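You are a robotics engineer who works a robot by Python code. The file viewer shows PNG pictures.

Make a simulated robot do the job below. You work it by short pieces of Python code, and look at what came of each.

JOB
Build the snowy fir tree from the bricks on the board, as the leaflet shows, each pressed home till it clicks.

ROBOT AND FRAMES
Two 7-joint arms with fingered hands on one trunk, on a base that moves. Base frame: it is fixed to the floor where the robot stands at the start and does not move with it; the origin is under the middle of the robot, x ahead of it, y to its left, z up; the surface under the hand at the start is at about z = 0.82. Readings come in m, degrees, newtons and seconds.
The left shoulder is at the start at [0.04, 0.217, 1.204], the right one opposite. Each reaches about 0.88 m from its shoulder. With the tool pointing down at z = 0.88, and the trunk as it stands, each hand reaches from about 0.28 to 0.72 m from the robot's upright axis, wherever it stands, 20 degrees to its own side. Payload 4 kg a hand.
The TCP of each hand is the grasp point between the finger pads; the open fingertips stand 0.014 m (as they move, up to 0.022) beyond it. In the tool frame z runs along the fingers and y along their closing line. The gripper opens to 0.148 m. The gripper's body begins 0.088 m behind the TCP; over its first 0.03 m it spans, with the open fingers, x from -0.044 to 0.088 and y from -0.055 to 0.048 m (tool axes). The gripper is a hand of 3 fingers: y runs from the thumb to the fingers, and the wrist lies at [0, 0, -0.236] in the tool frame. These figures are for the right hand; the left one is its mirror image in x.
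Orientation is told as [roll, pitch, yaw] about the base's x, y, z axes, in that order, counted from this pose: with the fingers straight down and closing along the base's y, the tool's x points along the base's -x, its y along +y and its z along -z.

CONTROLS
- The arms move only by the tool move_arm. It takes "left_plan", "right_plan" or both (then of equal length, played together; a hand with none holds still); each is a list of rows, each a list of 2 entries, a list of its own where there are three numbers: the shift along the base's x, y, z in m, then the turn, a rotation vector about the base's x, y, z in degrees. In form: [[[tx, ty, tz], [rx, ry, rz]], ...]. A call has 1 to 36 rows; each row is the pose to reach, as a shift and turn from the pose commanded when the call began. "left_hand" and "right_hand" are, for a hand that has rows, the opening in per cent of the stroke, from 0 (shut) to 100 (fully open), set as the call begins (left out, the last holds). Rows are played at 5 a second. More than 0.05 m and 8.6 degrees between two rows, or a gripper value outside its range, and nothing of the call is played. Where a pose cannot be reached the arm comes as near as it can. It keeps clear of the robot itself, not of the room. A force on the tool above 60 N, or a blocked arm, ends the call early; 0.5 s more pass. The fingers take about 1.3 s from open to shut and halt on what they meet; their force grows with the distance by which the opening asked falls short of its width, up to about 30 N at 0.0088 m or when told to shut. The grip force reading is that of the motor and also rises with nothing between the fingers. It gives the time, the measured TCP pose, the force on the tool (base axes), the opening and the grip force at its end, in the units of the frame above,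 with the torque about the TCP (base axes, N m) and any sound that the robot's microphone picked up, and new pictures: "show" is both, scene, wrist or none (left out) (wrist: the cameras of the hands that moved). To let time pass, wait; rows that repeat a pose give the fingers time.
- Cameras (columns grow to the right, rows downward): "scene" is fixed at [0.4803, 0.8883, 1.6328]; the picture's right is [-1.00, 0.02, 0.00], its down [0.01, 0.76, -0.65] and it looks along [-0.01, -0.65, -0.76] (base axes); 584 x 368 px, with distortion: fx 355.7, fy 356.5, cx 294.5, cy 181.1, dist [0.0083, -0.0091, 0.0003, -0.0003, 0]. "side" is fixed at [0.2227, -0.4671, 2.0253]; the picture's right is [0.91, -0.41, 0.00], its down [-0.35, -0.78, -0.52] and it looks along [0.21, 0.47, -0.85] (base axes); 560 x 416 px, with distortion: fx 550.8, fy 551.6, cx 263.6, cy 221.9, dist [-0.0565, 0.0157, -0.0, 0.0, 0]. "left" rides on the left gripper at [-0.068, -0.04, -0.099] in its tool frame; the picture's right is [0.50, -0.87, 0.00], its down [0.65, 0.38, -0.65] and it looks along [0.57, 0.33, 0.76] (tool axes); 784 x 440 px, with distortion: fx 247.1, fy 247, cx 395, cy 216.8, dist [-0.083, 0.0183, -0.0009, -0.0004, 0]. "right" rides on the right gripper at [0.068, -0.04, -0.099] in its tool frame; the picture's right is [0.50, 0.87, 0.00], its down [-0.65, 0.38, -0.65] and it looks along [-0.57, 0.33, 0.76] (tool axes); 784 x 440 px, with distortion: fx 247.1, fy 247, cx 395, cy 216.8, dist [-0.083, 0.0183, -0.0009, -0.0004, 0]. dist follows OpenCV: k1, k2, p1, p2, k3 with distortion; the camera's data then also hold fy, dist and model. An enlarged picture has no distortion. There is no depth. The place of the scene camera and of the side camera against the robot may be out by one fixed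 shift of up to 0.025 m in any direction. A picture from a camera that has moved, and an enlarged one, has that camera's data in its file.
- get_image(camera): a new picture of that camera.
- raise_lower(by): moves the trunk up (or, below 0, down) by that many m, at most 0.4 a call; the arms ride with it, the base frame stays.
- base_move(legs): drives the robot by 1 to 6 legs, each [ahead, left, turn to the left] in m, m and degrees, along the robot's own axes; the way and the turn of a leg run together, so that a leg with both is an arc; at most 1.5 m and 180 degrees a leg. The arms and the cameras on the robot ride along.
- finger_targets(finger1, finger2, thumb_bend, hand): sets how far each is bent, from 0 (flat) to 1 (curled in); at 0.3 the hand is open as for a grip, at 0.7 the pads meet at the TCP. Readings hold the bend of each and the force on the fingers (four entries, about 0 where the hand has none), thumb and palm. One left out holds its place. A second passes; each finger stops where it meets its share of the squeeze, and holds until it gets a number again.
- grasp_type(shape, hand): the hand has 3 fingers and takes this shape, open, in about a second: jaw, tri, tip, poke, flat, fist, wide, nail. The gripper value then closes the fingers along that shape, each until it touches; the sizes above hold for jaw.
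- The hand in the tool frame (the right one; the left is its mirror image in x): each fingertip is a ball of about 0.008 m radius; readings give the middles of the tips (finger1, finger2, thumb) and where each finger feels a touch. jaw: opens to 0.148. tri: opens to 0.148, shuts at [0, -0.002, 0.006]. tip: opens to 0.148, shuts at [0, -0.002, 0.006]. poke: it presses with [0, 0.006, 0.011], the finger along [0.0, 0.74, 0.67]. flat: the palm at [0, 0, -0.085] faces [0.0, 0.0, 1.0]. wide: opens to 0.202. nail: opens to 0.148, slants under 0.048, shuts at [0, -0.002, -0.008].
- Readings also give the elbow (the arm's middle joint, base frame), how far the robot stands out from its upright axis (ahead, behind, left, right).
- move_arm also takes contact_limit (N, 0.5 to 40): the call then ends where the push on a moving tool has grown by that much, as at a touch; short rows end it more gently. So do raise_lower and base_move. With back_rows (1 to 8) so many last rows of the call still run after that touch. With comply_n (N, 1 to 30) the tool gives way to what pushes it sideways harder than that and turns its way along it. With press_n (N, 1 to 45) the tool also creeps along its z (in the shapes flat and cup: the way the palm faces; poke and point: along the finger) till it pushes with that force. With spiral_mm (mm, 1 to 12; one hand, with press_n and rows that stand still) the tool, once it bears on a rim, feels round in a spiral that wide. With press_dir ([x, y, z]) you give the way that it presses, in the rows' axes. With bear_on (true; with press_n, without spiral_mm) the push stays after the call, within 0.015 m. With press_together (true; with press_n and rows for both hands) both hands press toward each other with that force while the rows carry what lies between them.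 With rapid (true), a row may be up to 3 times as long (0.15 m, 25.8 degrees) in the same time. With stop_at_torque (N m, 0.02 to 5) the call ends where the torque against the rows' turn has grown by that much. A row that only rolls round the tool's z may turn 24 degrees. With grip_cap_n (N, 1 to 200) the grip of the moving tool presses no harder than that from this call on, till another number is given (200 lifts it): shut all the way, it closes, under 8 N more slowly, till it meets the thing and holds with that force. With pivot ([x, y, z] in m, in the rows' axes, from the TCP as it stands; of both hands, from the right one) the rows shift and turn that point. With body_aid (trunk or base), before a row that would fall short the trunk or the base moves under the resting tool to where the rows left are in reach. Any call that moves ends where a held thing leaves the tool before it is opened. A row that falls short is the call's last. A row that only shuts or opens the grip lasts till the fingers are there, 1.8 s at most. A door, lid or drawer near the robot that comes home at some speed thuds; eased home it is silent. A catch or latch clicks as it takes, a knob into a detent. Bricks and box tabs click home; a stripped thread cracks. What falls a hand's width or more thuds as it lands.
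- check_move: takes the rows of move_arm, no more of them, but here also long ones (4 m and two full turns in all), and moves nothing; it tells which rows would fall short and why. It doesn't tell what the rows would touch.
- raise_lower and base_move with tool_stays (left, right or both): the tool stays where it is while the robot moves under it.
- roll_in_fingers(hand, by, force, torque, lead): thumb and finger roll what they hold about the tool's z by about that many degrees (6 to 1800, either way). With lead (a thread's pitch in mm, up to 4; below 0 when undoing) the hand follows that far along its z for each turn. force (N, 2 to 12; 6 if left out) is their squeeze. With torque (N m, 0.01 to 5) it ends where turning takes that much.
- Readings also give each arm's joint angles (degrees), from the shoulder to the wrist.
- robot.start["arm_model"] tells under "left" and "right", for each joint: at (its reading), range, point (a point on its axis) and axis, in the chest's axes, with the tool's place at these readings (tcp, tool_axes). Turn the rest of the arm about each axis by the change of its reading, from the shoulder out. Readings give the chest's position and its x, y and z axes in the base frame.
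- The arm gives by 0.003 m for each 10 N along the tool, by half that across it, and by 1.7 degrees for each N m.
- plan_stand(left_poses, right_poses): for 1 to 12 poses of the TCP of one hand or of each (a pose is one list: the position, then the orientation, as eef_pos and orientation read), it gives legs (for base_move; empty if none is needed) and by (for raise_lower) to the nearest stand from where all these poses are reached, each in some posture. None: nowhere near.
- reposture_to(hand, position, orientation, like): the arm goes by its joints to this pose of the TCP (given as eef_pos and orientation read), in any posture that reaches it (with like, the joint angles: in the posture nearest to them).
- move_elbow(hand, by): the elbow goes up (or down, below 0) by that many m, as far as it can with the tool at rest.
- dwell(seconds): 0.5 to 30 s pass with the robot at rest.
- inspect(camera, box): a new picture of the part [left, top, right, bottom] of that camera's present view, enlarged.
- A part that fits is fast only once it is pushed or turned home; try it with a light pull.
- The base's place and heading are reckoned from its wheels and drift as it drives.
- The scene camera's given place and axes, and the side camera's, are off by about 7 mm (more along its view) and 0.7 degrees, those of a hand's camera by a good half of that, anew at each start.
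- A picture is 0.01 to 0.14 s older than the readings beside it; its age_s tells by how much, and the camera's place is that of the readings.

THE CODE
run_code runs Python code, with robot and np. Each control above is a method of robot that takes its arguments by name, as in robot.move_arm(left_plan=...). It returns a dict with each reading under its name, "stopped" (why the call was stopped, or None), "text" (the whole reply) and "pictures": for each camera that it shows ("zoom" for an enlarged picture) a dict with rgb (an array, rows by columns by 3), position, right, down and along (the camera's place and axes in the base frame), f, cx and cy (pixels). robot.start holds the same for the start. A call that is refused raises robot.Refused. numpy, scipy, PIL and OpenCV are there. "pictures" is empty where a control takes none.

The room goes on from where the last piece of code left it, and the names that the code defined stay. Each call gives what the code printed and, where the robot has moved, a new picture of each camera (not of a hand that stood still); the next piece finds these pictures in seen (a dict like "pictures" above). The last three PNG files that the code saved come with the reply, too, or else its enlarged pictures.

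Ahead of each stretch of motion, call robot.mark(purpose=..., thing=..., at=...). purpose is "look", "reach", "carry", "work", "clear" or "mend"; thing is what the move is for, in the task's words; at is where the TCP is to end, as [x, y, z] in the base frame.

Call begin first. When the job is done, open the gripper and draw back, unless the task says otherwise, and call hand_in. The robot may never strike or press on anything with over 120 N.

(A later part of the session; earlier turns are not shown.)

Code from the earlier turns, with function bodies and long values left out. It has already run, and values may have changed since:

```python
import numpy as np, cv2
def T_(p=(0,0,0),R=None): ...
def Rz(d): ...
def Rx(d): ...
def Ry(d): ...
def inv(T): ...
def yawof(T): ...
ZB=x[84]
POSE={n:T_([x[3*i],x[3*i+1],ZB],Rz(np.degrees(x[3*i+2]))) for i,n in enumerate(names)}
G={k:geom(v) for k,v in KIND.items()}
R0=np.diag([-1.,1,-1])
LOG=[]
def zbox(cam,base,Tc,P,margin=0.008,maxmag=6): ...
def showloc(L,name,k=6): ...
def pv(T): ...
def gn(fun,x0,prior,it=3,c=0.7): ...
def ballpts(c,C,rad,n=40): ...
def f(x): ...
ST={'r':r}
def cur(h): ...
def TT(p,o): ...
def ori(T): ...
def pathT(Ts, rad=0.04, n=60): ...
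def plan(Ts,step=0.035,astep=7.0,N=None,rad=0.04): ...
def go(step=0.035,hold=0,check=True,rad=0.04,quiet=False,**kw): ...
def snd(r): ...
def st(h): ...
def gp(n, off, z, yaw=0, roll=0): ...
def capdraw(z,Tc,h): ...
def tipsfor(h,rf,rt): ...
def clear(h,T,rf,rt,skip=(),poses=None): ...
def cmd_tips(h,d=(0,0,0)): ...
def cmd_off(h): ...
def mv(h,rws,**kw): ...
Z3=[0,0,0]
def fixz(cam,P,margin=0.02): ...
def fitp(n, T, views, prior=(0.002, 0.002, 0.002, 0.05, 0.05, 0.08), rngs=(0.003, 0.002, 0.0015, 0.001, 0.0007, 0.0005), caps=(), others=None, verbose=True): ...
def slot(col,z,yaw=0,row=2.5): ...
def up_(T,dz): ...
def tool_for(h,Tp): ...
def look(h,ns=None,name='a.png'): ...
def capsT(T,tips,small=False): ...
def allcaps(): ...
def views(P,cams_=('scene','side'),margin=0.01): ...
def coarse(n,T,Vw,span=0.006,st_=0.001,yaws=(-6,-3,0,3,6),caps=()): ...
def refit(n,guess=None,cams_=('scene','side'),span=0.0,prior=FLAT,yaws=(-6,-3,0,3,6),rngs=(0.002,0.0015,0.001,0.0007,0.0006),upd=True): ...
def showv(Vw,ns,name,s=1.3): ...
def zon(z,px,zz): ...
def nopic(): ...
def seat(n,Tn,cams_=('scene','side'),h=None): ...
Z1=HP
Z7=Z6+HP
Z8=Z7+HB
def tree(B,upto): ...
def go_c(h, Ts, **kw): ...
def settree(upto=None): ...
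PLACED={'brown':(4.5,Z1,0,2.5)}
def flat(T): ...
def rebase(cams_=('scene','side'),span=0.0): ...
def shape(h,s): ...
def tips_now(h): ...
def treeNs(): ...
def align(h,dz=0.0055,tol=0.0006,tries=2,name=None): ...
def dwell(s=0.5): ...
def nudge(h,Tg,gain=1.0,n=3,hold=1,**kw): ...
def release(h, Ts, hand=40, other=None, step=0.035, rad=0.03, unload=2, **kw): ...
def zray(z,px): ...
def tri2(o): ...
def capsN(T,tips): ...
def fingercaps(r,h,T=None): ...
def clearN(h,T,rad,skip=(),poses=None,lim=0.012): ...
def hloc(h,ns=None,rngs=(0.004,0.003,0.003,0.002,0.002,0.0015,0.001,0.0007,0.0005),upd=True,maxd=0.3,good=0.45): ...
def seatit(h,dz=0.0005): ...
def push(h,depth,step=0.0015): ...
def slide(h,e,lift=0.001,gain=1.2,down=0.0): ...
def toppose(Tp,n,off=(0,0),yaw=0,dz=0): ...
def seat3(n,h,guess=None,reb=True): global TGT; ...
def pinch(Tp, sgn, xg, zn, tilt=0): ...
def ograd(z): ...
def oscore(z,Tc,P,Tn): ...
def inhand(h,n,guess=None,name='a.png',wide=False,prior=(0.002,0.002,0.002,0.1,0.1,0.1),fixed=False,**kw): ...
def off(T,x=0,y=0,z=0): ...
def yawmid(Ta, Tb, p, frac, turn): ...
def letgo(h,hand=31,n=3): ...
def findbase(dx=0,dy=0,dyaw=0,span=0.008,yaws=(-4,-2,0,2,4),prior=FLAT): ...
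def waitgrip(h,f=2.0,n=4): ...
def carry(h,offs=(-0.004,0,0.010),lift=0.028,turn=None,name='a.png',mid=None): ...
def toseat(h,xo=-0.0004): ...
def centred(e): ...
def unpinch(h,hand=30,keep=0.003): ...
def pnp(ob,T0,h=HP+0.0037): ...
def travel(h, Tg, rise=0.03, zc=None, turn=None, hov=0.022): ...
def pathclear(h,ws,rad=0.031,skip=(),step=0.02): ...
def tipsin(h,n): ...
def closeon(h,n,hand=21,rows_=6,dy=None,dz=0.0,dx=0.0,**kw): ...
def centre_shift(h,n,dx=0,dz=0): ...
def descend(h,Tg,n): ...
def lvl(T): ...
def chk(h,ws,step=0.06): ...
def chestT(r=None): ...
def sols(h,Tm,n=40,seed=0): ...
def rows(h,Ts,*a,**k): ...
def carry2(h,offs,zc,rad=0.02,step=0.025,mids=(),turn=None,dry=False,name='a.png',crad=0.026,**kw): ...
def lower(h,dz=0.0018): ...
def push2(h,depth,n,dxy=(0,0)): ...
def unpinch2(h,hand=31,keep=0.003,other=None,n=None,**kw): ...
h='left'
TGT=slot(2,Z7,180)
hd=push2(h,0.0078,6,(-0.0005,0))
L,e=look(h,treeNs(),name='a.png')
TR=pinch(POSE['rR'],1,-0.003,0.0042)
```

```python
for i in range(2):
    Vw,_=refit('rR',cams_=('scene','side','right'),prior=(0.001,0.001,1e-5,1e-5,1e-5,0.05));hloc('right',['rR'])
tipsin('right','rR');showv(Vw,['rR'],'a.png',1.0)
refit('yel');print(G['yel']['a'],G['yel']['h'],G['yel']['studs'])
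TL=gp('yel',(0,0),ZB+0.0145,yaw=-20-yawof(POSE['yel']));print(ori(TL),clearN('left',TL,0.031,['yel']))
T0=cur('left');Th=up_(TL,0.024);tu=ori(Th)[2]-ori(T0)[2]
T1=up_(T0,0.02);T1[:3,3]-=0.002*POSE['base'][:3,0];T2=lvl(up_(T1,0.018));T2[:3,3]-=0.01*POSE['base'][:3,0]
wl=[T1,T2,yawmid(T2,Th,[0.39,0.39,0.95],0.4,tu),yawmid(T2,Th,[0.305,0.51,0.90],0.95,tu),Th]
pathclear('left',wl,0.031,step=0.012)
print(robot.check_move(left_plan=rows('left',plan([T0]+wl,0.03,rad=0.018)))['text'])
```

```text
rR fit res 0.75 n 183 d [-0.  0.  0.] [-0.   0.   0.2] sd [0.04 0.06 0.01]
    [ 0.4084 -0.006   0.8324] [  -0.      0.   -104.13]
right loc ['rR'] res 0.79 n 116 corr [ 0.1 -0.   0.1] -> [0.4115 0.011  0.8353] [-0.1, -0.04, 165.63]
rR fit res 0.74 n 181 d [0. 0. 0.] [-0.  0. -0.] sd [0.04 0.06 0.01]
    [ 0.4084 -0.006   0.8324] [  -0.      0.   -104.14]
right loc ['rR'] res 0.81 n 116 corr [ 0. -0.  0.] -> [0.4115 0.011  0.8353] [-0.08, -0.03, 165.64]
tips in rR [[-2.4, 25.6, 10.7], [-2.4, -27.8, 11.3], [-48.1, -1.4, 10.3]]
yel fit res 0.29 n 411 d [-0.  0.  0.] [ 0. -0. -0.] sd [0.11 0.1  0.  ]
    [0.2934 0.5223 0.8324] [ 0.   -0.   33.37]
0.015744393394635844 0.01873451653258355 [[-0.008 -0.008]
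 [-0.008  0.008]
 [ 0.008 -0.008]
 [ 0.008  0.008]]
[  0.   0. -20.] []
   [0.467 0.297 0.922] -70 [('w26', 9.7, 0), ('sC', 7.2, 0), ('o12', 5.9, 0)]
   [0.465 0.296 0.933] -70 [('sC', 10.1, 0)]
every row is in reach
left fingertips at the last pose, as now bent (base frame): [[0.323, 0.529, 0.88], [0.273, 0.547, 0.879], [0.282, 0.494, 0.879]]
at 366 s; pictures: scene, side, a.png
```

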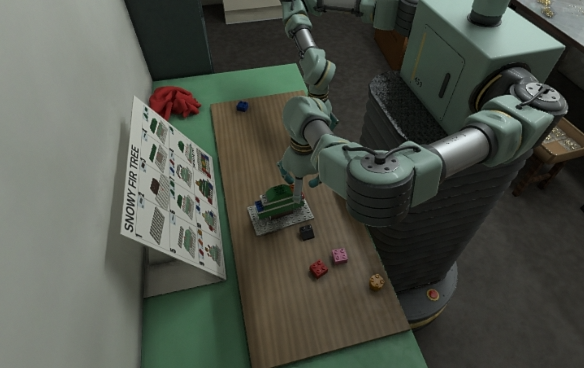

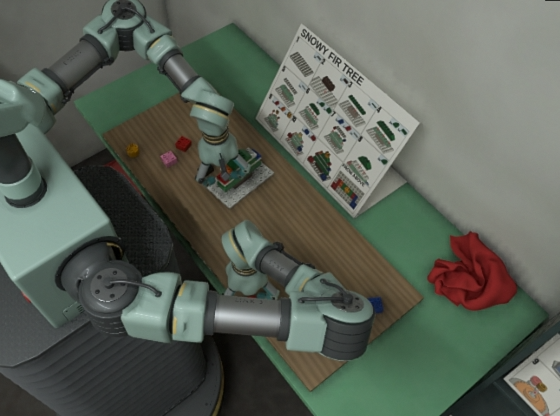

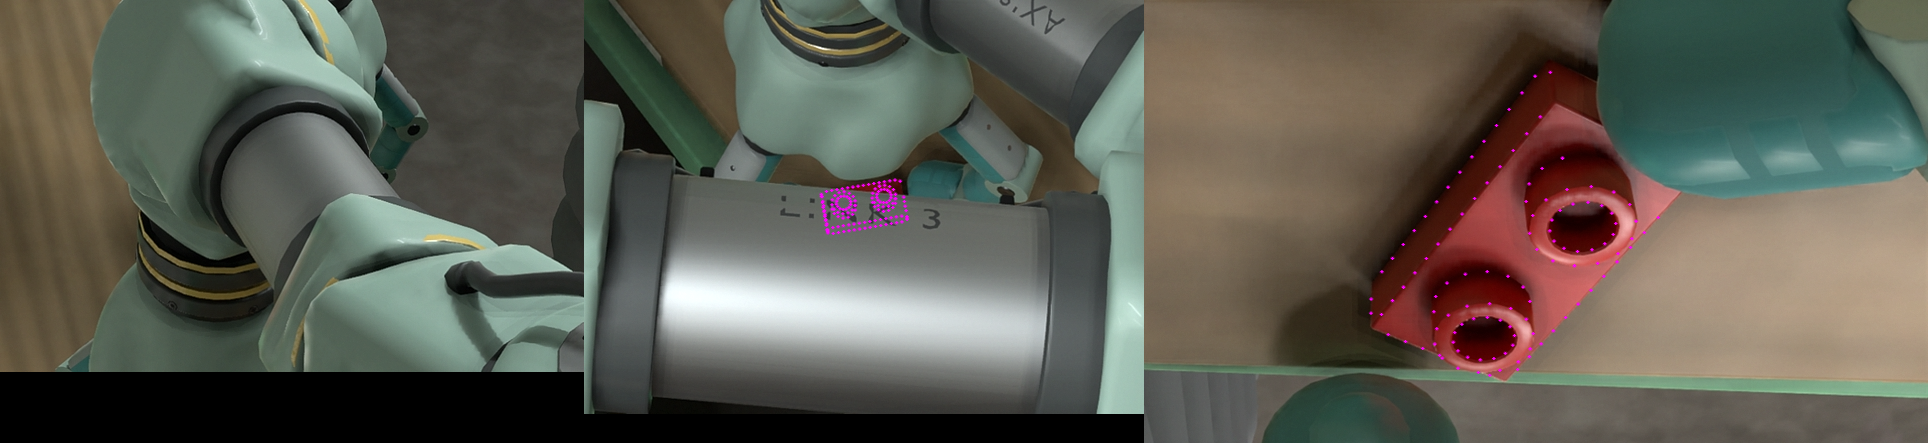

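```python
pl_=rows('left',plan([T0]+wl,0.03,rad=0.018));N=len(pl_)
dR=centre_shift('right','rR',dx=0.0008);pr_=[[list(map(float,dR)),Z3]]*N;print(N,dR)
robot.mark(purpose='reach',thing='yellow round brick and red 1x2 plate',at=list(map(float,TL[:3,3])))
r=robot.move_arm(right_plan=pr_,left_plan=pl_,right_hand=21,grip_cap_n=200);ST['r']=r;LOG.append(r);st('left');st('right');snd(r)
rebase()
im=inhand('right','rR',POSE['rR'],name='b.png',wide=True)
hloc('left',['yel','r22','pink','black']);refit('yel',cams_=('scene','side','left'));hloc('left',['yel','r22','pink','black'])
TL=gp('yel',(0,0),ZB+0.0145,yaw=-20-yawof(POSE['yel']));print(pv(inv(TL)@cur('left')))
h='right';TGT=slot(7,Z7,180)
Th=tool_for(h,off(TGT,-0.004,0,0.009));tu=(ori(Th)[2]-ori(cur(h))[2]+180)%360-180;print(tu,Th[:3,3])
mids=[([0.49,0.15,0.945],0.5),([0.578,0.325,0.960],1.0)]
carry2(h,(-0.004,0,0.009),0.885,mids=mids,rad=0.025,dry=True)
```

```text
14 [ 0.00087807 -0.00105309  0.00000037]
left t 369.9 map [0.2946 0.5224 0.8715] [ -0.22  -0.53 -20.22] F [0.5, -0.7, 0.0] M [-0.02, 0.0, 0.02] w 0.0476 gf 0.0 stop None
  bend [0.62, 0.61, 0.5] tips [[-25.3, 16.4, -9.4], [27.1, 16.4, -7.5], [0.9, -30.4, -8.1]] ff [0.0, 0.0, 0.0, 0.1, 0.1, 0.1] q [89.0, 70.0, -111.0, 135.0, -132.0, 89.0, -83.0]
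right t 369.9 map [0.4132 0.0091 0.835 ] [  0.02  -0.03 165.64] F [0.2, -0.2, 0.1] M [0.0, 0.0, -0.01] w 0.0326 gf 0.0 stop None
  bend [0.65, 0.65, 0.55] tips [[22.2, 12.0, -7.8], [-22.2, 11.8, -8.1], [-0.5, -24.0, -8.6]] ff [7.9, 7.9, 0.0, 0.0, 0.0, 0.1] q [88.0, 49.0, -120.0, 139.0, -140.0, 84.0, 10.0]
  >> right_touch [[0.0156, 0.0138, -0.0002], [-0.0161, 0.0143, -0.0001], None]
base fit res 0.18 n 1682 d [-0.  0. -0.] [-0. -0.  0.] sd [0.05 0.06 0.  ]
    [0.5217 0.3167 0.8324] [-0.   -0.   19.81]
  held rR res 0.71 inl 49 / 92 tool [-0.4 14.7 -1.8] [ 0.6  1.9 90.6] map [ 0.41   -0.0052  0.8332] [   0.6    1.9 -103.8]
left loc ['yel'] res 0.53 n 207 corr [-0.3 -1.4  0.3] -> [0.2943 0.5209 0.8718] [-0.25, -0.54, -20.19]
yel fit res 0.41 n 502 d [-0.  0.  0.] [ 0. -0. -0.] sd [0.04 0.04 0.  ]
    [0.2934 0.5223 0.8324] [ 0.   -0.   33.36]
left loc ['yel'] res 0.53 n 204 corr [ 0.  -0.   0.1] -> [0.2943 0.5209 0.8719] [-0.27, -0.56, -20.18]
([-1.4, -1.0, -25.0], [0.27, -0.56, 0.18])
-56.389999999999986 [0.576901   0.33688258 0.9258765 ]
path {'sD': (7.0, (0,), [0.577, 0.337, 0.926]), 'w26': (9.9, (0,), [0.577, 0.337, 0.926])}
seat [  1.92  -0.63 109.25] [('w26', 2.8, 0), ('sD', 3.5, 0), ('sF', 9.4, 0)]
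at 370 s; pictures: scene, right, left, side, b.png
```

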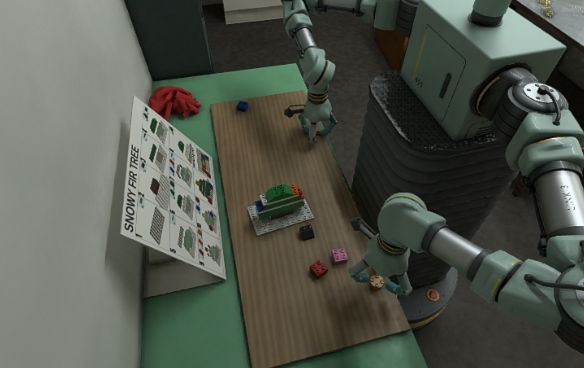

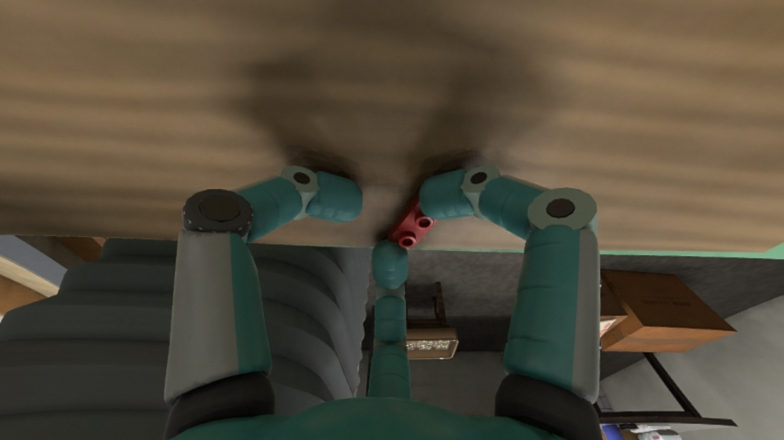

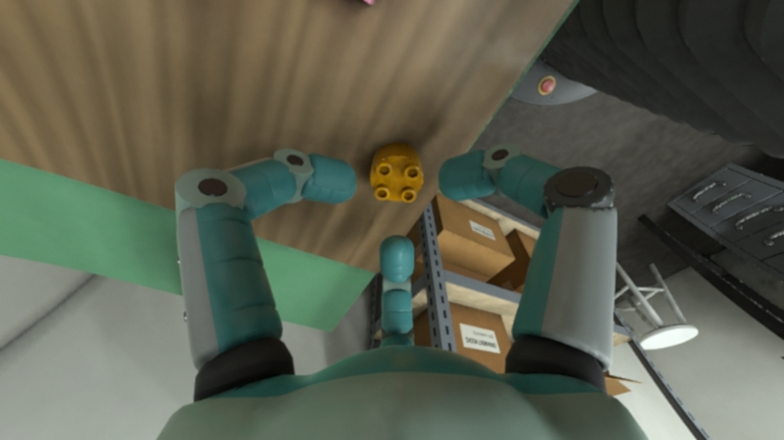

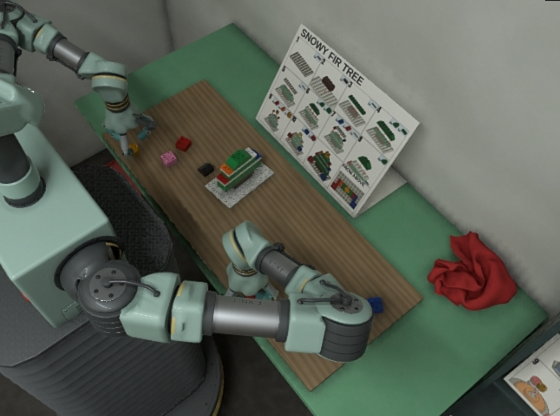

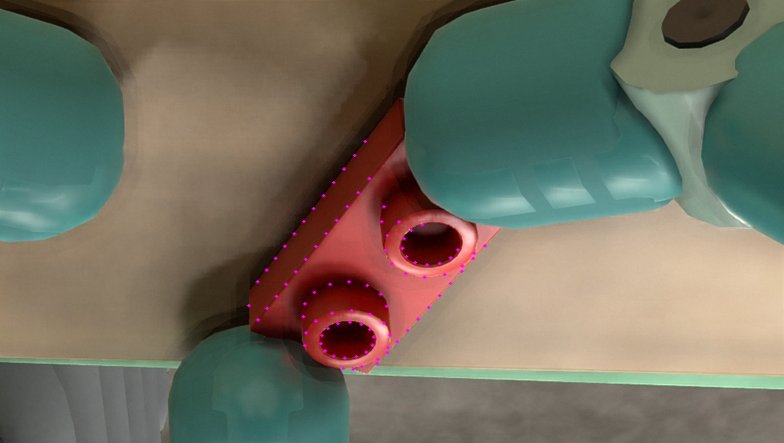

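```python
robot.mark(purpose='carry',thing='red 1x2 plate',at=list(map(float,tool_for(h,TGT)[:3,3])))
L,e=carry2(h,(-0.004,0,0.010),0.885,mids=mids,rad=0.025,step=0.035,name='a.png')
```

```text
path {'sD': (7.0, (0,), [0.577, 0.337, 0.927]), 'w26': (10.8, (0,), [0.577, 0.337, 0.927])}
seat [  1.92  -0.63 109.25] [('w26', 2.8, 0), ('sD', 3.5, 0), ('sF', 9.4, 0)]
right t 374.3 map [0.5776 0.3368 0.9269] [  2.24  -0.4  109.24] F [0.0, -0.4, 0.5] M [0.01, -0.02, 0.0] w 0.0328 gf 0.0 stop None
  bend [0.65, 0.65, 0.55] tips [[22.2, 12.0, -7.8], [-22.2, 11.8, -8.1], [-0.5, -24.0, -8.6]] ff [16.8, 16.8, 0.1, 0.0, 0.0, 0.0] q [91.0, -2.0, -100.0, 61.0, -113.0, 99.0, 28.0]
  err ([0.7, -0.0, 0.1], [-0.32, 0.22, -0.01])
  >> right_touch [[0.0156, 0.0141, 0.0], [-0.0161, 0.0139, 0.0], None]
right loc ['base', 'brown', 'g28', 'sB', 'w28', 'sF', 'w26', 'b12', 'sC', 'sD'] res 0.37 n 1262 corr [-0.5 -0.2 -0.1] -> [0.5772 0.3366 0.9269] [2.16, -0.51, 109.33]
  held rR res 0.26 inl 83 / 93 tool [-1.  14.7 -1.4] [ 0.9  0.7 90.7] map [0.5636 0.3308 0.926 ] [   0.3   -1.4 -159.9]
  vs target ([-4.2, 1.0, 10.5], [0.34, -1.44, 0.26])
at 374 s; pictures: scene, right, side, a.png
```

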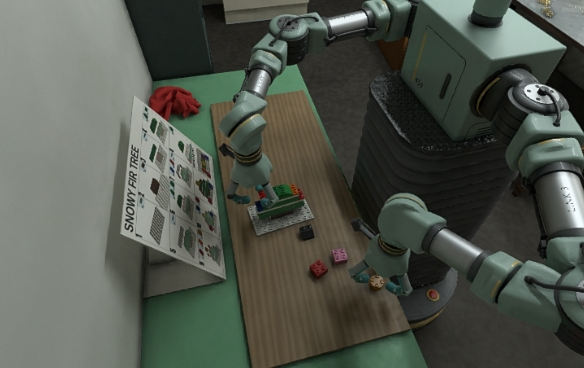

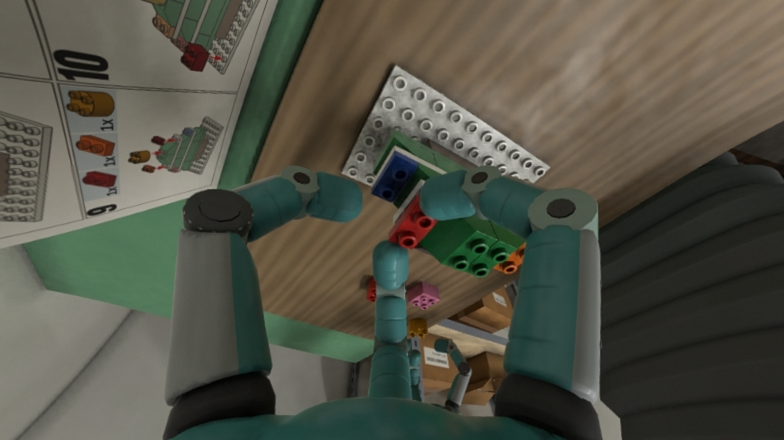

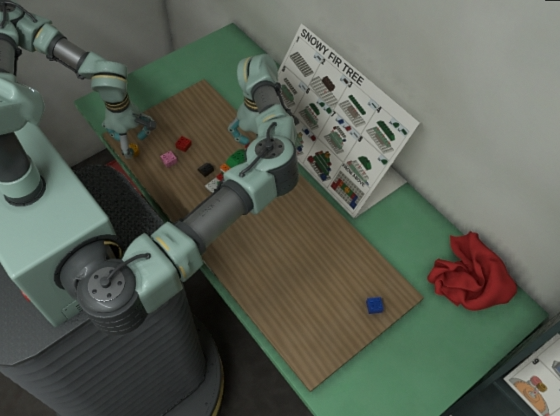

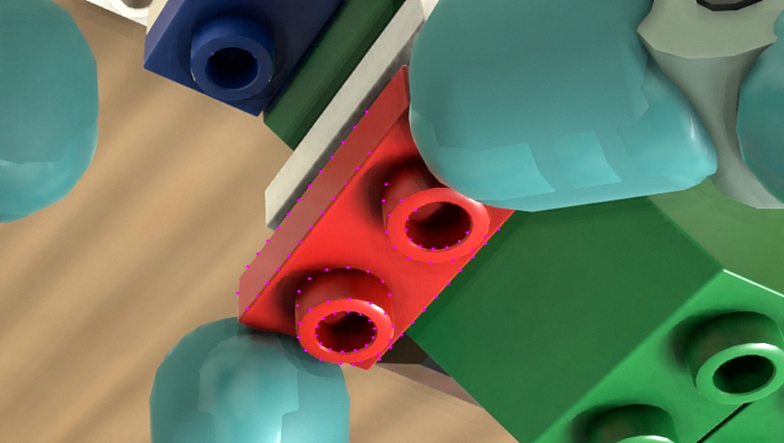

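```python
e=toseat(h,xo=-0.0004);print(centred(e));nopic()
```

```text
nudge [-3.9 -0.4 -4.3] [ 0.8  -1.25 -0.26] F [0.4, 0.3, 0.3] ff [19.5, 19.5, 0.1, 0.1, 0.1, 0.0] None None
right loc ['base', 'brown', 'g28', 'sB', 'w28', 'sF', 'w26', 'b12', 'sC', 'sD'] res 0.4 n 1252 corr [ 0.8  0.2 -0.1] -> [0.5736 0.3371 0.9233] [0.5, -0.92, 108.88]
  held rR res 0.26 inl 78 / 93 tool [-1.2 14.7 -1.2] [ 0.8  0.7 90.8] map [0.56   0.3312 0.9222] [  -0.2    0.3 -160.3]
  vs target ([-1.0, -0.7, 6.7], [-0.15, 0.26, -0.14])
nudge [-0.7 -0.9 -5.2] [-0.23  0.19  0.14] F [-0.3, 0.1, 4.6] ff [23.9, 23.6, 0.0, 0.0, 0.0, 0.0] None None
right loc ['base', 'brown', 'g28', 'sB', 'w28', 'w26', 'b12', 'sC', 'sD'] res 0.39 n 1172 corr [-0.6 -1.8  0.9] -> [0.5736 0.3353 0.9198] [0.65, -0.81, 109.15]
  held rR res 0.21 inl 87 / 97 tool [-0.8 14.7 -0.9] [ 1.6 -1.5 90.8] map [0.5599 0.3298 0.9191] [   0.8   -2.2 -160. ]
  vs target ([-0.4, 0.7, 3.5], [0.79, -2.18, 0.24])
False
at 377 s; pictures: scene, right, side, n.png
```

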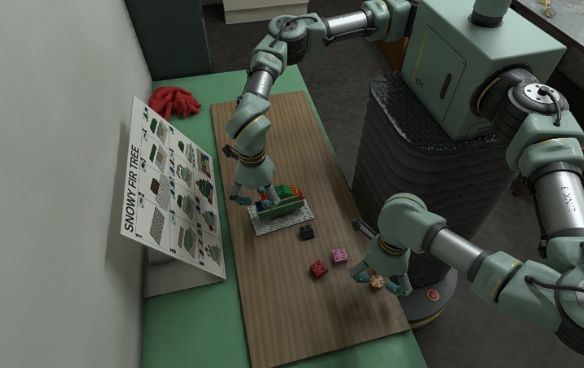

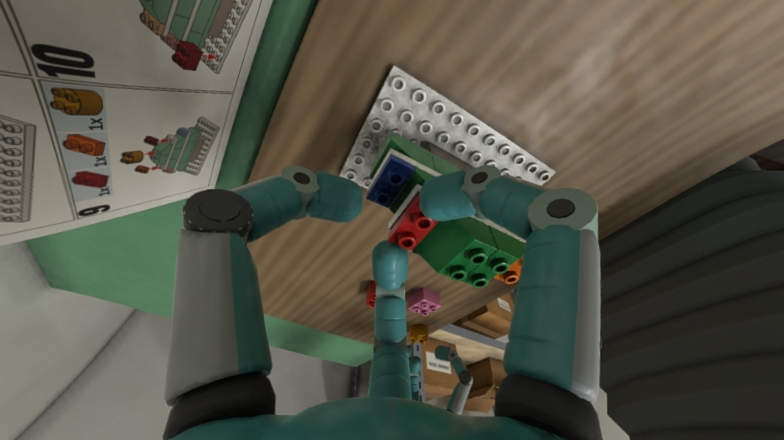

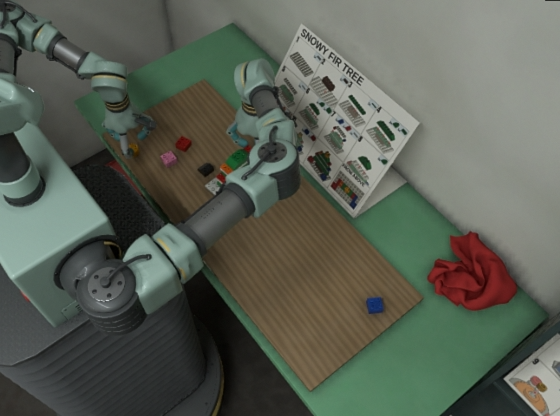

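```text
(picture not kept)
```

```python
robot.mark(purpose='work',thing='red 1x2 plate',at=list(map(float,tool_for(h,TGT)[:3,3])))
hd=push2(h,0.0072,6,(0,0));print(hd)
L,e=look(h,treeNs(),name='b.png')
```

```text
right t 379.2 map [0.5714 0.3344 0.9159] [  0.75  -0.51 108.96] F [1.6, -0.1, 13.5] M [-0.12, 0.14, 0.03] w 0.0328 gf 0.0 stop None
  bend [0.66, 0.66, 0.55] tips [[22.2, 12.0, -7.8], [-22.2, 11.8, -8.1], [-0.5, -24.0, -8.6]] ff [29.2, 28.2, 0.0, 0.0, 0.1, 0.0] q [90.0, -1.0, -100.0, 64.0, -114.0, 97.0, 31.0]
  >> right_touch [[0.0161, 0.0133, -0.0008], [-0.0171, 0.0126, -0.0017], None]
  >> heard click
click
right loc ['base', 'brown', 'g28', 'sB', 'w28', 'w26', 'b12', 'sC', 'sD'] res 0.39 n 1195 corr [1.9 1.1 0.7] -> [0.5733 0.3355 0.9166] [0.7, -0.69, 109.08]
  held rR res 0.36 inl 81 / 95 tool [-1.3 14.3 -0.2] [ 1.2  0.6 90.8] map [0.5602 0.3297 0.9165] [   0.5   -0.  -160.1]
  vs target ([-0.6, 0.9, 1.0], [0.5, -0.04, 0.12])
at 379 s; pictures: scene, right, side, b.png
```

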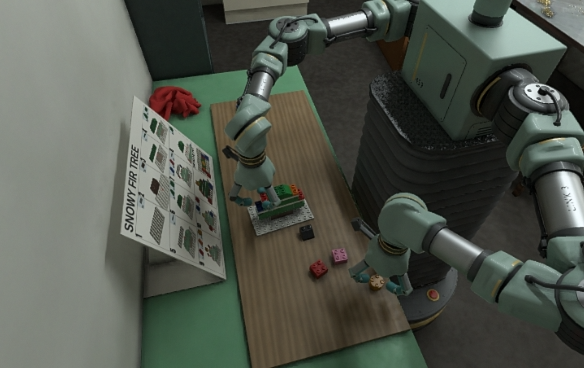

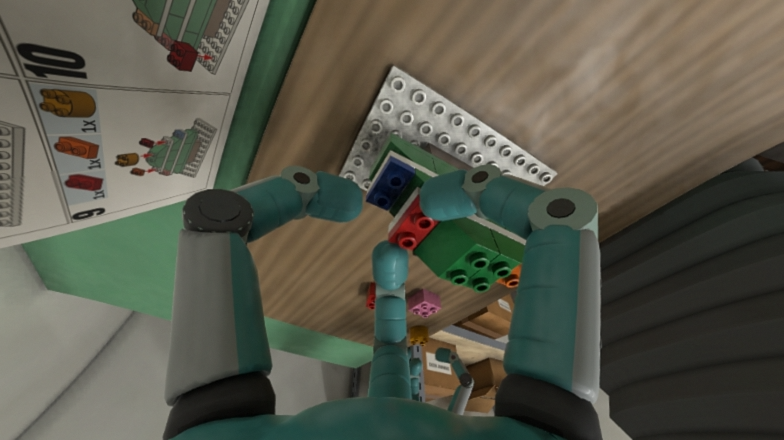

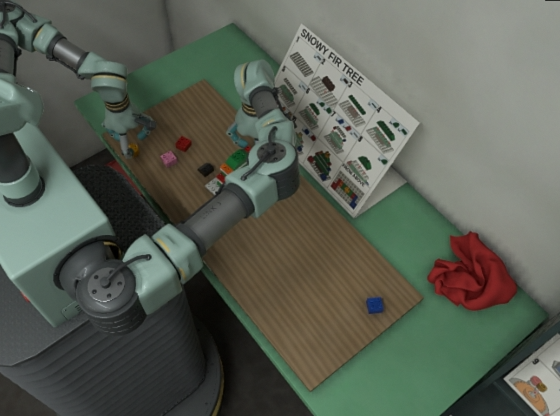

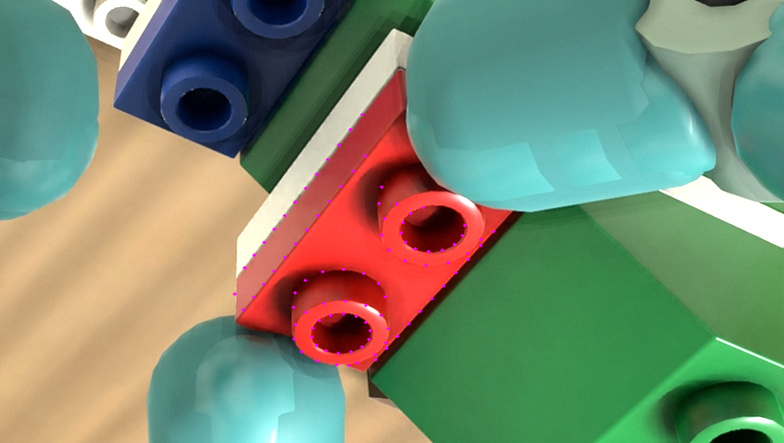

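```python
PLACED['rR']=(7,Z7,180,2.5);settree()
hloc('left',['yel','pink']);TL=gp('yel',(0,0),ZB+0.0145,yaw=-20-yawof(POSE['yel']))
robot.mark(purpose='clear',thing='red 1x2 plate',at=list(map(float,cur('right')[:3,3])))
r=unpinch2('right',31,keep=0.002,other=('left',lambda n:descend('left',TL,n),None))
Vw=findbase(dx=-0.003,span=0.006,yaws=(-2,-1,0,1,2));hloc('right',treeNs());tipsin('right','rR')
hloc('left',['yel','pink']);tipsin('left','yel');print(pv(inv(TL)@cur('left')))
nopic()
```

```text
left loc ['yel'] res 0.51 n 205 corr [0.1 2.2 0.4] -> [0.2938 0.5216 0.8718] [-0.28, -0.66, -20.18]
cmd off [ 0.9 -0.3 -5.8] rows 16
right t 383.0 map [0.5741 0.3369 0.9146] [  0.8   -0.89 109.18] F [0.1, 1.1, -0.2] M [0.0, 0.03, 0.03] w 0.0467 gf 0.1 stop None
  bend [0.63, 0.62, 0.5] tips [[25.5, 14.9, -7.6], [-26.3, 14.8, -8.2], [0.0, -30.6, -6.9]] ff [0.0, 0.0, 0.0, 0.0, 0.0, 0.0] q [90.0, -1.0, -100.0, 64.0, -114.0, 96.0, 32.0]
left t 383.0 map [0.2944 0.5242 0.8469] [  0.02   0.24 -19.88] F [-0.2, -0.3, 0.9] M [0.04, 0.01, -0.02] w 0.0476 gf 0.2 stop None
  bend [0.62, 0.61, 0.5] tips [[-25.3, 16.4, -9.4], [27.1, 16.4, -7.5], [0.9, -30.4, -8.1]] ff [0.1, 0.0, 0.0, 0.0, 0.0, 0.0] q [86.0, 68.0, -112.0, 134.0, -136.0, 87.0, -81.0]
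base fit res 0.17 n 1079 d [ 0.1 -0.1 -0. ] [-0.  -0.   0.5] sd [0.07 0.08 0.  ]
    [0.5177 0.3162 0.8324] [-0.   -0.   20.35]
right loc ['base', 'brown', 'g28', 'sB', 'w28', 'w26', 'b12', 'sC', 'sD', 'rR'] res 0.4 n 1264 corr [-1.1  0.1 -1. ] -> [0.573  0.337  0.9136] [0.81, -0.76, 109.19]
tips in rR [[-3.7, 25.0, 5.5], [-4.9, -26.8, 6.8], [-49.7, 0.4, 4.5]]
left loc ['yel'] res 0.47 n 205 corr [-0.4 -1.2 -0.5] -> [0.294  0.523  0.8464] [0.01, 0.22, -19.85]
tips in yel [[29.2, -10.2, 23.3], [-2.2, 31.7, 21.7], [-23.9, -17.3, 22.1]]
([-0.4, 0.9, 0.5], [-0.01, 0.22, -0.15])
at 383 s; pictures: scene, right, left, side, n.png
```

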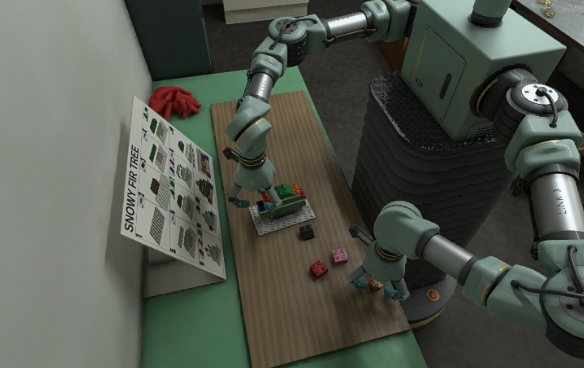

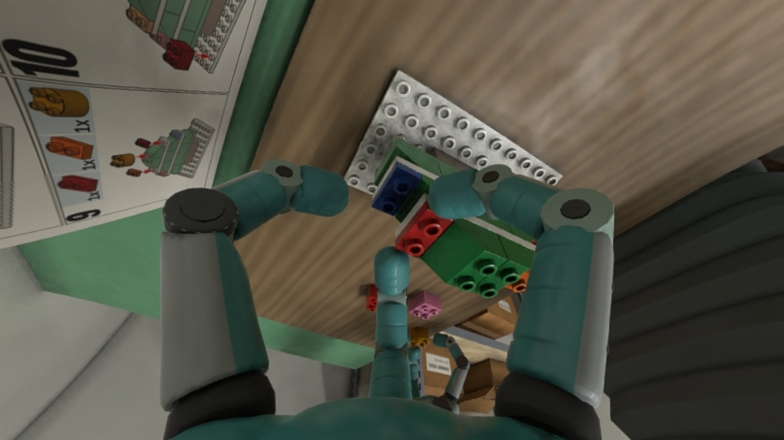

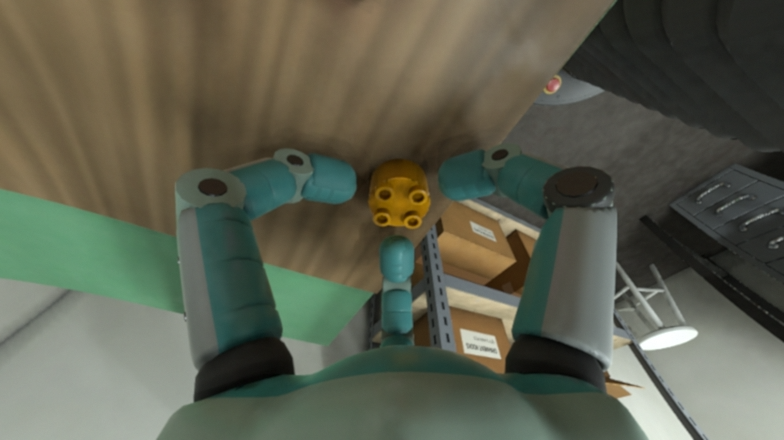

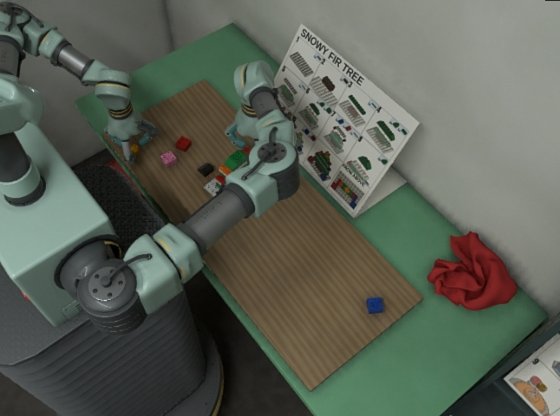

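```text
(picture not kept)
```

```python
P4={k:POSE[k] for k in treeNs()};P4['yel']=slot(4.5,Z8)
def pgrip(Tp,yaw,offy,zn,tilt,roll=0):
    # pinch line through a point offy along the tool's y from the piece's middle; yaw of the tool against the piece; tilt>0 lowers the thumb
    return Tp@T_([0,0,zn-0.001],Rz(yaw))@T_([0,offy,0],Rx(tilt)@Ry(roll))@T_([0,-0.0137,0],R0)
def lowest(h,T,rad):
    sx=-1 if h=='left' else 1;zt=np.interp(rad,[0.032,0.036,0.048],[-0.0083,-0.003,0.006])
    caps=capsN(T,[[sx*0.866*rad,0.5*rad,zt],[-sx*0.866*rad,0.5*rad,zt],[0,-rad,zt]])[:9]
    return min(min(a[2],b[2])-(q-0.002) for a,b,q in caps)-ZB
Tp=slot(8.5,Z1,0,0.5)
print('A: across columns')
for tilt in (0,8,12,16):
    for yaw in (0,5,10,15):
        row_=[]
        for offy in (0,-0.003,-0.006):
            T=pgrip(Tp,yaw,offy,0.0155,tilt);c=clearN('right',T,0.025,poses=P4,lim=0.03);c=[x for x in c if x[0] not in('leaflet',)]
            m=min(c,key=lambda q:q[1]);row_.append(m)
        print(tilt,yaw,row_,'low',round(lowest('right',T,0.025)*1e3,1),'pick low',round(lowest('right',T,0.031)*1e3-6.4,1))
print('B: across rows')
for tilt in (0,-10,10):
  for yaw in (-90,-100,-80):
    row_=[]
    for offy in (0.004,0.007,0.010):
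        T=pgrip(Tp,yaw,offy,0.0155,tilt);c=clearN('right',T,0.025,poses=P4,lim=0.03);c=[x for x in c if x[0] not in('leaflet',)]
        row_.append(sorted(c,key=lambda q:q[1])[:2])
    print(tilt,yaw,row_)
```

```text
A: across columns
0 0 [('g22', -11.0, 2), ('g22', -10.0, 2), ('g22', -7.0, 2)] low 20.7 pick low 14.3
0 5 [('g22', -8.1, 2), ('w28', -5.1, 2), ('w28', -2.1, 2)] low 20.7 pick low 14.3
0 10 [('w28', -3.1, 2), ('g22', -0.2, 2), ('w28', 2.8, 2)] low 20.7 pick low 14.3
0 15 [('g22', 1.9, 2), ('g22', 4.8, 2), ('g22', 7.7, 2)] low 20.7 pick low 14.3
8 0 [('g22', -7.7, 2), ('g22', -4.7, 2), ('g22', -1.7, 2)] low 12.5 pick low 5.3
8 5 [('g22', -2.8, 2), ('g22', 0.2, 2), ('g22', 3.2, 2)] low 12.5 pick low 5.3
8 10 [('g22', 2.1, 2), ('g22', 5.1, 2), ('g22', 8.0, 2)] low 12.5 pick low 5.3
8 15 [('g22', 7.1, 2), ('g22', 10.0, 2), ('base', 10.6, 0)] low 12.5 pick low 5.3
12 0 [('g22', -4.9, 2), ('g22', -1.9, 2), ('g22', 1.1, 2)] low 8.1 pick low 0.5
12 5 [('g22', -0.0, 2), ('g22', 2.9, 2), ('g22', 5.9, 2)] low 8.1 pick low 0.5
12 10 [('g22', 4.9, 2), ('g22', 7.8, 2), ('base', 10.2, 0)] low 8.1 pick low 0.5
12 15 [('g28', 9.4, 1), ('base', 10.2, 0), ('base', 10.5, 0)] low 8.1 pick low 0.5
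16 0 [('g22', -2.1, 2), ('g22', 0.9, 2), ('g22', 3.9, 2)] low 3.8 pick low -4.3
16 5 [('g24', 2.8, 1), ('g22', 5.7, 2), ('g22', 8.7, 2)] low 3.8 pick low -4.3
16 10 [('g24', 6.5, 1), ('g24', 9.5, 1), ('base', 10.0, 0)] low 3.8 pick low -4.3
16 15 [('base', 10.0, 0), ('base', 10.0, 0), ('base', 10.4, 0)] low 3.8 pick low -4.3
B: across rows
0 -90 [[('g28', -5.4, 0), ('sB', -4.4, 0)], [('g28', -2.4, 0), ('sB', -1.8, 0)], [('g28', 0.6, 0), ('sB', 1.0, 0)]]
0 -100 [[('yel', -8.1, 15), ('g22', -7.5, 8)], [('g22', -7.0, 8), ('w28', -6.9, 8)], [('g22', -6.5, 8), ('w28', -6.4, 8)]]
0 -80 [[('g28', -8.5, 0), ('yel', -6.9, 10)], [('g28', -6.3, 0), ('yel', -6.0, 10)], [('yel', -4.6, 10), ('g28', -3.3, 0)]]
-10 -90 [[('g28', -4.0, 0), ('sB', -3.2, 0)], [('g28', -1.0, 0), ('sB', -0.5, 0)], [('g28', 2.0, 0), ('sB', 2.4, 0)]]
-10 -100 [[('g22', -6.2, 8), ('w26', -5.3, 8)], [('g22', -5.7, 8), ('w26', -4.8, 8)], [('g22', -5.2, 8), ('w26', -4.3, 8)]]
-10 -80 [[('g28', -7.8, 0), ('sB', -5.7, 0)], [('g28', -4.9, 0), ('sB', -4.0, 0)], [('g28', -1.9, 0), ('sB', -1.4, 0)]]
10 -90 [[('yel', -14.4, 16), ('g28', -6.9, 0)], [('yel', -11.4, 16), ('g28', -3.9, 0)], [('yel', -10.5, 10), ('sD', -3.0, 16)]]
10 -100 [[('yel', -12.5, 15), ('g24', -8.4, 8)], [('yel', -12.0, 15), ('g24', -7.9, 8)], [('yel', -11.4, 15), ('g24', -7.4, 8)]]
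10 -80 [[('yel', -18.0, 16), ('g28', -8.5, 0)], [('yel', -16.0, 16), ('g28', -7.7, 0)], [('yel', -15.1, 10), ('g28', -4.7, 0)]]
at 383 s; pictures: none, as the robot has not moved
```

```python
refit('b22');refit('r22');refit('pink')
print('far',clearN('right',pgrip(slot(8.5,Z1,0,0.5),6,-0.005,0.016,11),0.025,poses=P4))
print('near',clearN('left',pgrip(slot(0.5,Z1,0,0.5),-6,-0.005,0.016,11),0.025,poses=P4))
for k in range(4):
    T=pgrip(POSE['r22'],90*k-6,-0.007,0.016,11);print('r22',ori(T),clearN('left',T,0.032,['r22']),round(lowest('left',T,0.032)*1e3,1))
TG=pgrip(POSE['b22'],96,-0.007,0.0165,11);print(ori(TG),clearN('right',TG,0.032,['b22']),round(lowest('right',TG,0.032)*1e3,1))
T0=cur('right');Th=up_(TG,0.024);tu=(ori(Th)[2]-ori(T0)[2]+180)%360-180;print(tu)
T1=up_(T0,0.02);T1[:3,3]+=0.002*POSE['base'][:3,0];T2=lvl(up_(T1,0.027))
ws=[T1,T2,yawmid(T2,Th,[0.60,0.19,0.955],0.3,tu),T_([Th[0,3]-0.005,Th[1,3]+0.025,0.895],Th[:3,:3]),Th]
pathclear('right',ws,0.031,step=0.015)
pr_=rows('right',plan([T0]+ws,0.035,rad=0.018));N=len(pr_)
a,b=rows('left',[TL])[0];pl_=[[list(map(float,a)),Z3]]*N
c=robot.check_move(right_plan=pr_,left_plan=pl_);print(c['text'][:60],N,a)
if c['text'].startswith('every row'):
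    robot.mark(purpose='reach',thing='yellow round brick and blue 2x2 brick',at=list(map(float,TG[:3,3])))
    r=robot.move_arm(right_plan=pr_,left_plan=pl_,left_hand=14,grip_cap_n=15);ST['r']=r;LOG.append(r);st('left');st('right');snd(r)
    rebase()
    im=inhand('left','yel',POSE['yel'],name='a.png',wide=True)
```

```text
b22 fit res 0.18 n 247 d [0. 0. 0.] [ 0. -0. -0.] sd [0.11 0.12 0.  ]
    [ 0.6636 -0.14    0.8324] [  0.    -0.   -18.61]
r22 fit res 0.21 n 496 d [ 0.  -0.1 -0. ] [ 0.  -0.  -0.1] sd [0.1 0.1 0. ]
    [0.4267 0.4864 0.8324] [ 0.   -0.   35.29]
pink fit res 0.19 n 491 d [ 0.1 -0.   0. ] [ 0.  -0.  -0.1] sd [0.09 0.1  0.  ]
    [0.3733 0.4533 0.8324] [ 0.   -0.   10.79]
far [('base', 10.7, 0), ('brown', 9.4, 1), ('g28', 7.6, 1), ('g24', 6.8, 1), ('sB', 10.1, 1), ('w28', 5.7, 2), ('g22', 5.2, 2), ('sF', 7.0, 2), ('w26', 10.0, 2)]
near [('base', 10.7, 0), ('brown', 9.4, 1), ('g28', 7.6, 1), ('g24', 6.8, 1), ('sE', 10.1, 1), ('w28', 5.7, 2), ('sA', 7.0, 2), ('g22', 5.2, 2), ('w26', 10.0, 2)]
r22 [11.   -0.   29.29] [('black', 1.6, 7), ('pink', -5.1, 4)] 2.0
r22 [ 11.    -0.   119.29] [] 2.0
r22 [  11.      0.   -150.71] [('pink', -3.9, 1)] 2.0
r22 [ 11.     0.   -60.71] [('pink', -10.0, 7)] 2.0
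[11.   -0.   77.39] [] 2.5
-31.80000000000001
   [0.574 0.337 0.922] 109 [('w26', 9.0, 0), ('sD', 7.6, 0), ('rR', 5.0, 0)]
   [0.575 0.338 0.936] 109 [('sD', 11.2, 0)]
every row is in reach
left fingertips at the last pose, as n 18 [-0.0006390057157236173, -0.0007059784934632107, 0.0004541814984264647]
left t 388.0 map [0.2939 0.521  0.8464] [  0.21   0.22 -19.85] F [0.2, -1.8, 3.0] M [0.01, 0.0, 0.02] w 0.0287 gf 14.8 stop None
  bend [0.69, 0.69, 0.56] tips [[-18.4, 10.3, -9.9], [19.6, 9.9, -10.1], [-0.1, -21.3, -8.8]] ff [10.3, 10.6, 0.0, 0.1, 9.7, 0.1] q [86.0, 68.0, -112.0, 134.0, -136.0, 86.0, -81.0]
right t 388.0 map [ 0.6848 -0.146   0.8701] [11.07  0.19 77.29] F [-0.5, 0.4, -0.1] M [0.01, 0.03, -0.03] w 0.0471 gf 0.1 stop None
  bend [0.62, 0.62, 0.5] tips [[25.9, 14.3, -8.1], [-27.6, 14.9, -8.5], [0.0, -30.6, -6.9]] ff [0.1, 0.0, 0.0, 0.0, 0.0, 0.0] q [87.0, 49.0, -106.0, 60.0, -106.0, 98.0, 7.0]
  >> left_touch [[-0.013, 0.0088, -0.0031], [0.0135, 0.0091, -0.0029], [-0.0005, -0.0147, -0.0041]]
base fit res 0.14 n 1672 d [-0. -0. -0.] [ 0. -0. -0.] sd [0.05 0.06 0.  ]
    [0.5177 0.3162 0.8324] [ 0.   -0.   20.35]
  held yel res 0.32 inl 116 / 142 tool [ -0.1   0.3 -14.3] [-1.2  1.1 55.4] map [0.2939 0.5214 0.8321] [-0.9  1.  35.6]
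at 388 s; pictures: scene, right, left, side, a.png
```

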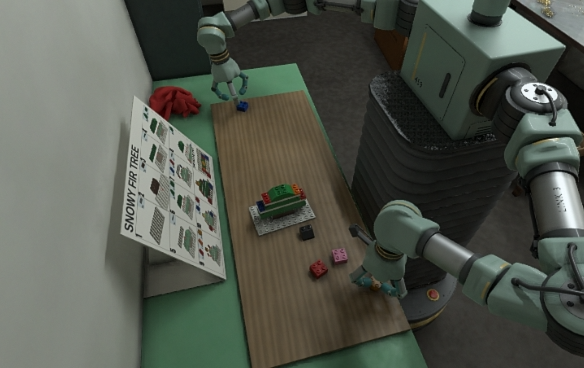

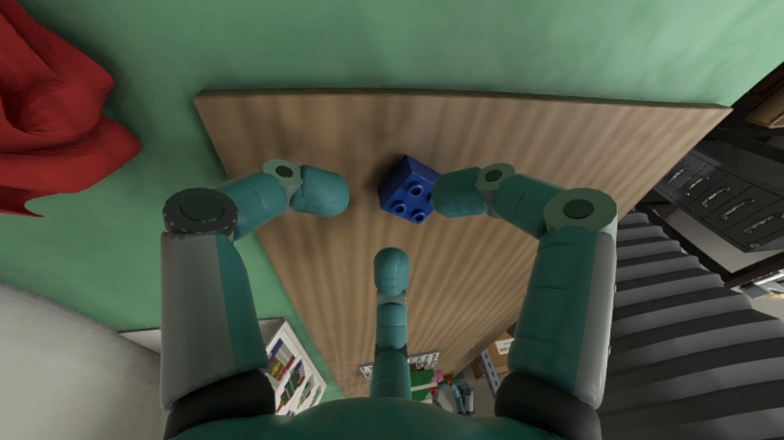

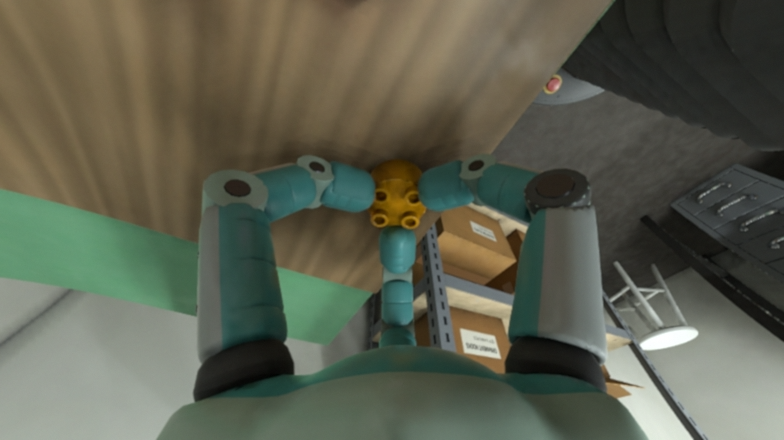

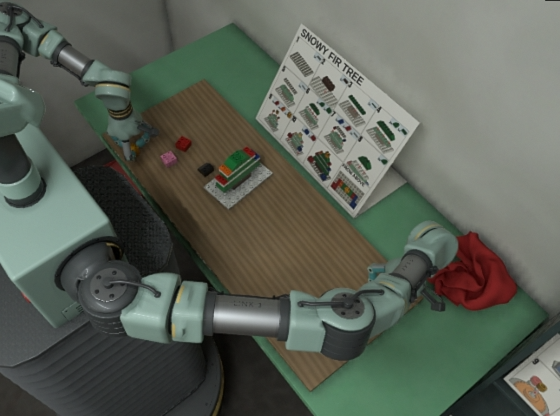

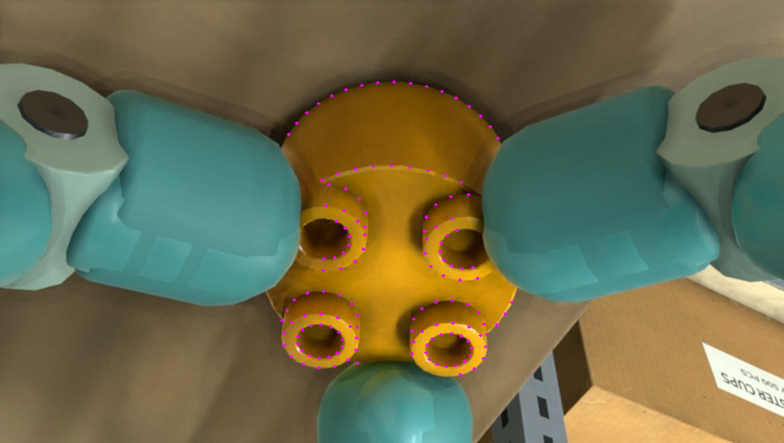

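```python
h='left';TGT=slot(4.5,Z8,90)
Th=tool_for(h,up_(TGT,0.014));tu=(ori(Th)[2]-ori(cur(h))[2]+180)%360-180;print(tu,Th[:3,3])
mids=[([0.38,0.44,0.965],0.5),([0.50,0.332,0.985],0.97)]
robot.mark(purpose='carry',thing='yellow round brick',at=list(map(float,tool_for(h,TGT)[:3,3])))
L,e=carry2(h,(0,0,0.014),0.895,mids=mids,rad=0.025,step=0.035,name='b.png')
```

```text
74.75 [0.51835455 0.31592937 0.96300331]
path {}
seat [ 1.57  0.35 54.9 ] []
left t 392.5 map [0.5151 0.3171 0.9625] [ 1.37  0.29 54.95] F [-0.2, -0.5, -0.9] M [-0.03, 0.04, -0.03] w 0.0285 gf 15.1 stop None
  bend [0.69, 0.69, 0.56] tips [[-18.4, 10.3, -9.9], [19.6, 9.9, -10.1], [-0.1, -21.3, -8.8]] ff [9.3, 9.5, 0.0, 0.0, 8.1, 0.1] q [92.0, 21.0, -92.0, 97.0, -123.0, 109.0, -8.0]
  err ([-3.3, 1.2, -0.5], [-0.07, -0.2, 0.05])
  >> left_touch [[-0.0127, 0.0087, -0.0034], [0.0131, 0.0086, -0.0031], [-0.0001, -0.0156, -0.0029]]
left loc ['base', 'sB', 'b12', 'sD', 'rR'] res 0.33 n 1179 corr [1.5 0.1 0.5] -> [0.5165 0.3172 0.963 ] [1.27, 0.33, 55.01]
  held yel res 0.61 inl 85 / 143 tool [  0.    0.2 -14.5] [-1.9  1.7 55.5] map [0.5161 0.3175 0.9485] [ -0.9   0.8 110.5]
  vs target ([1.7, 1.1, 13.7], [-0.9, 0.82, 0.19])
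at 393 s; pictures: scene, left, side, b.png
```

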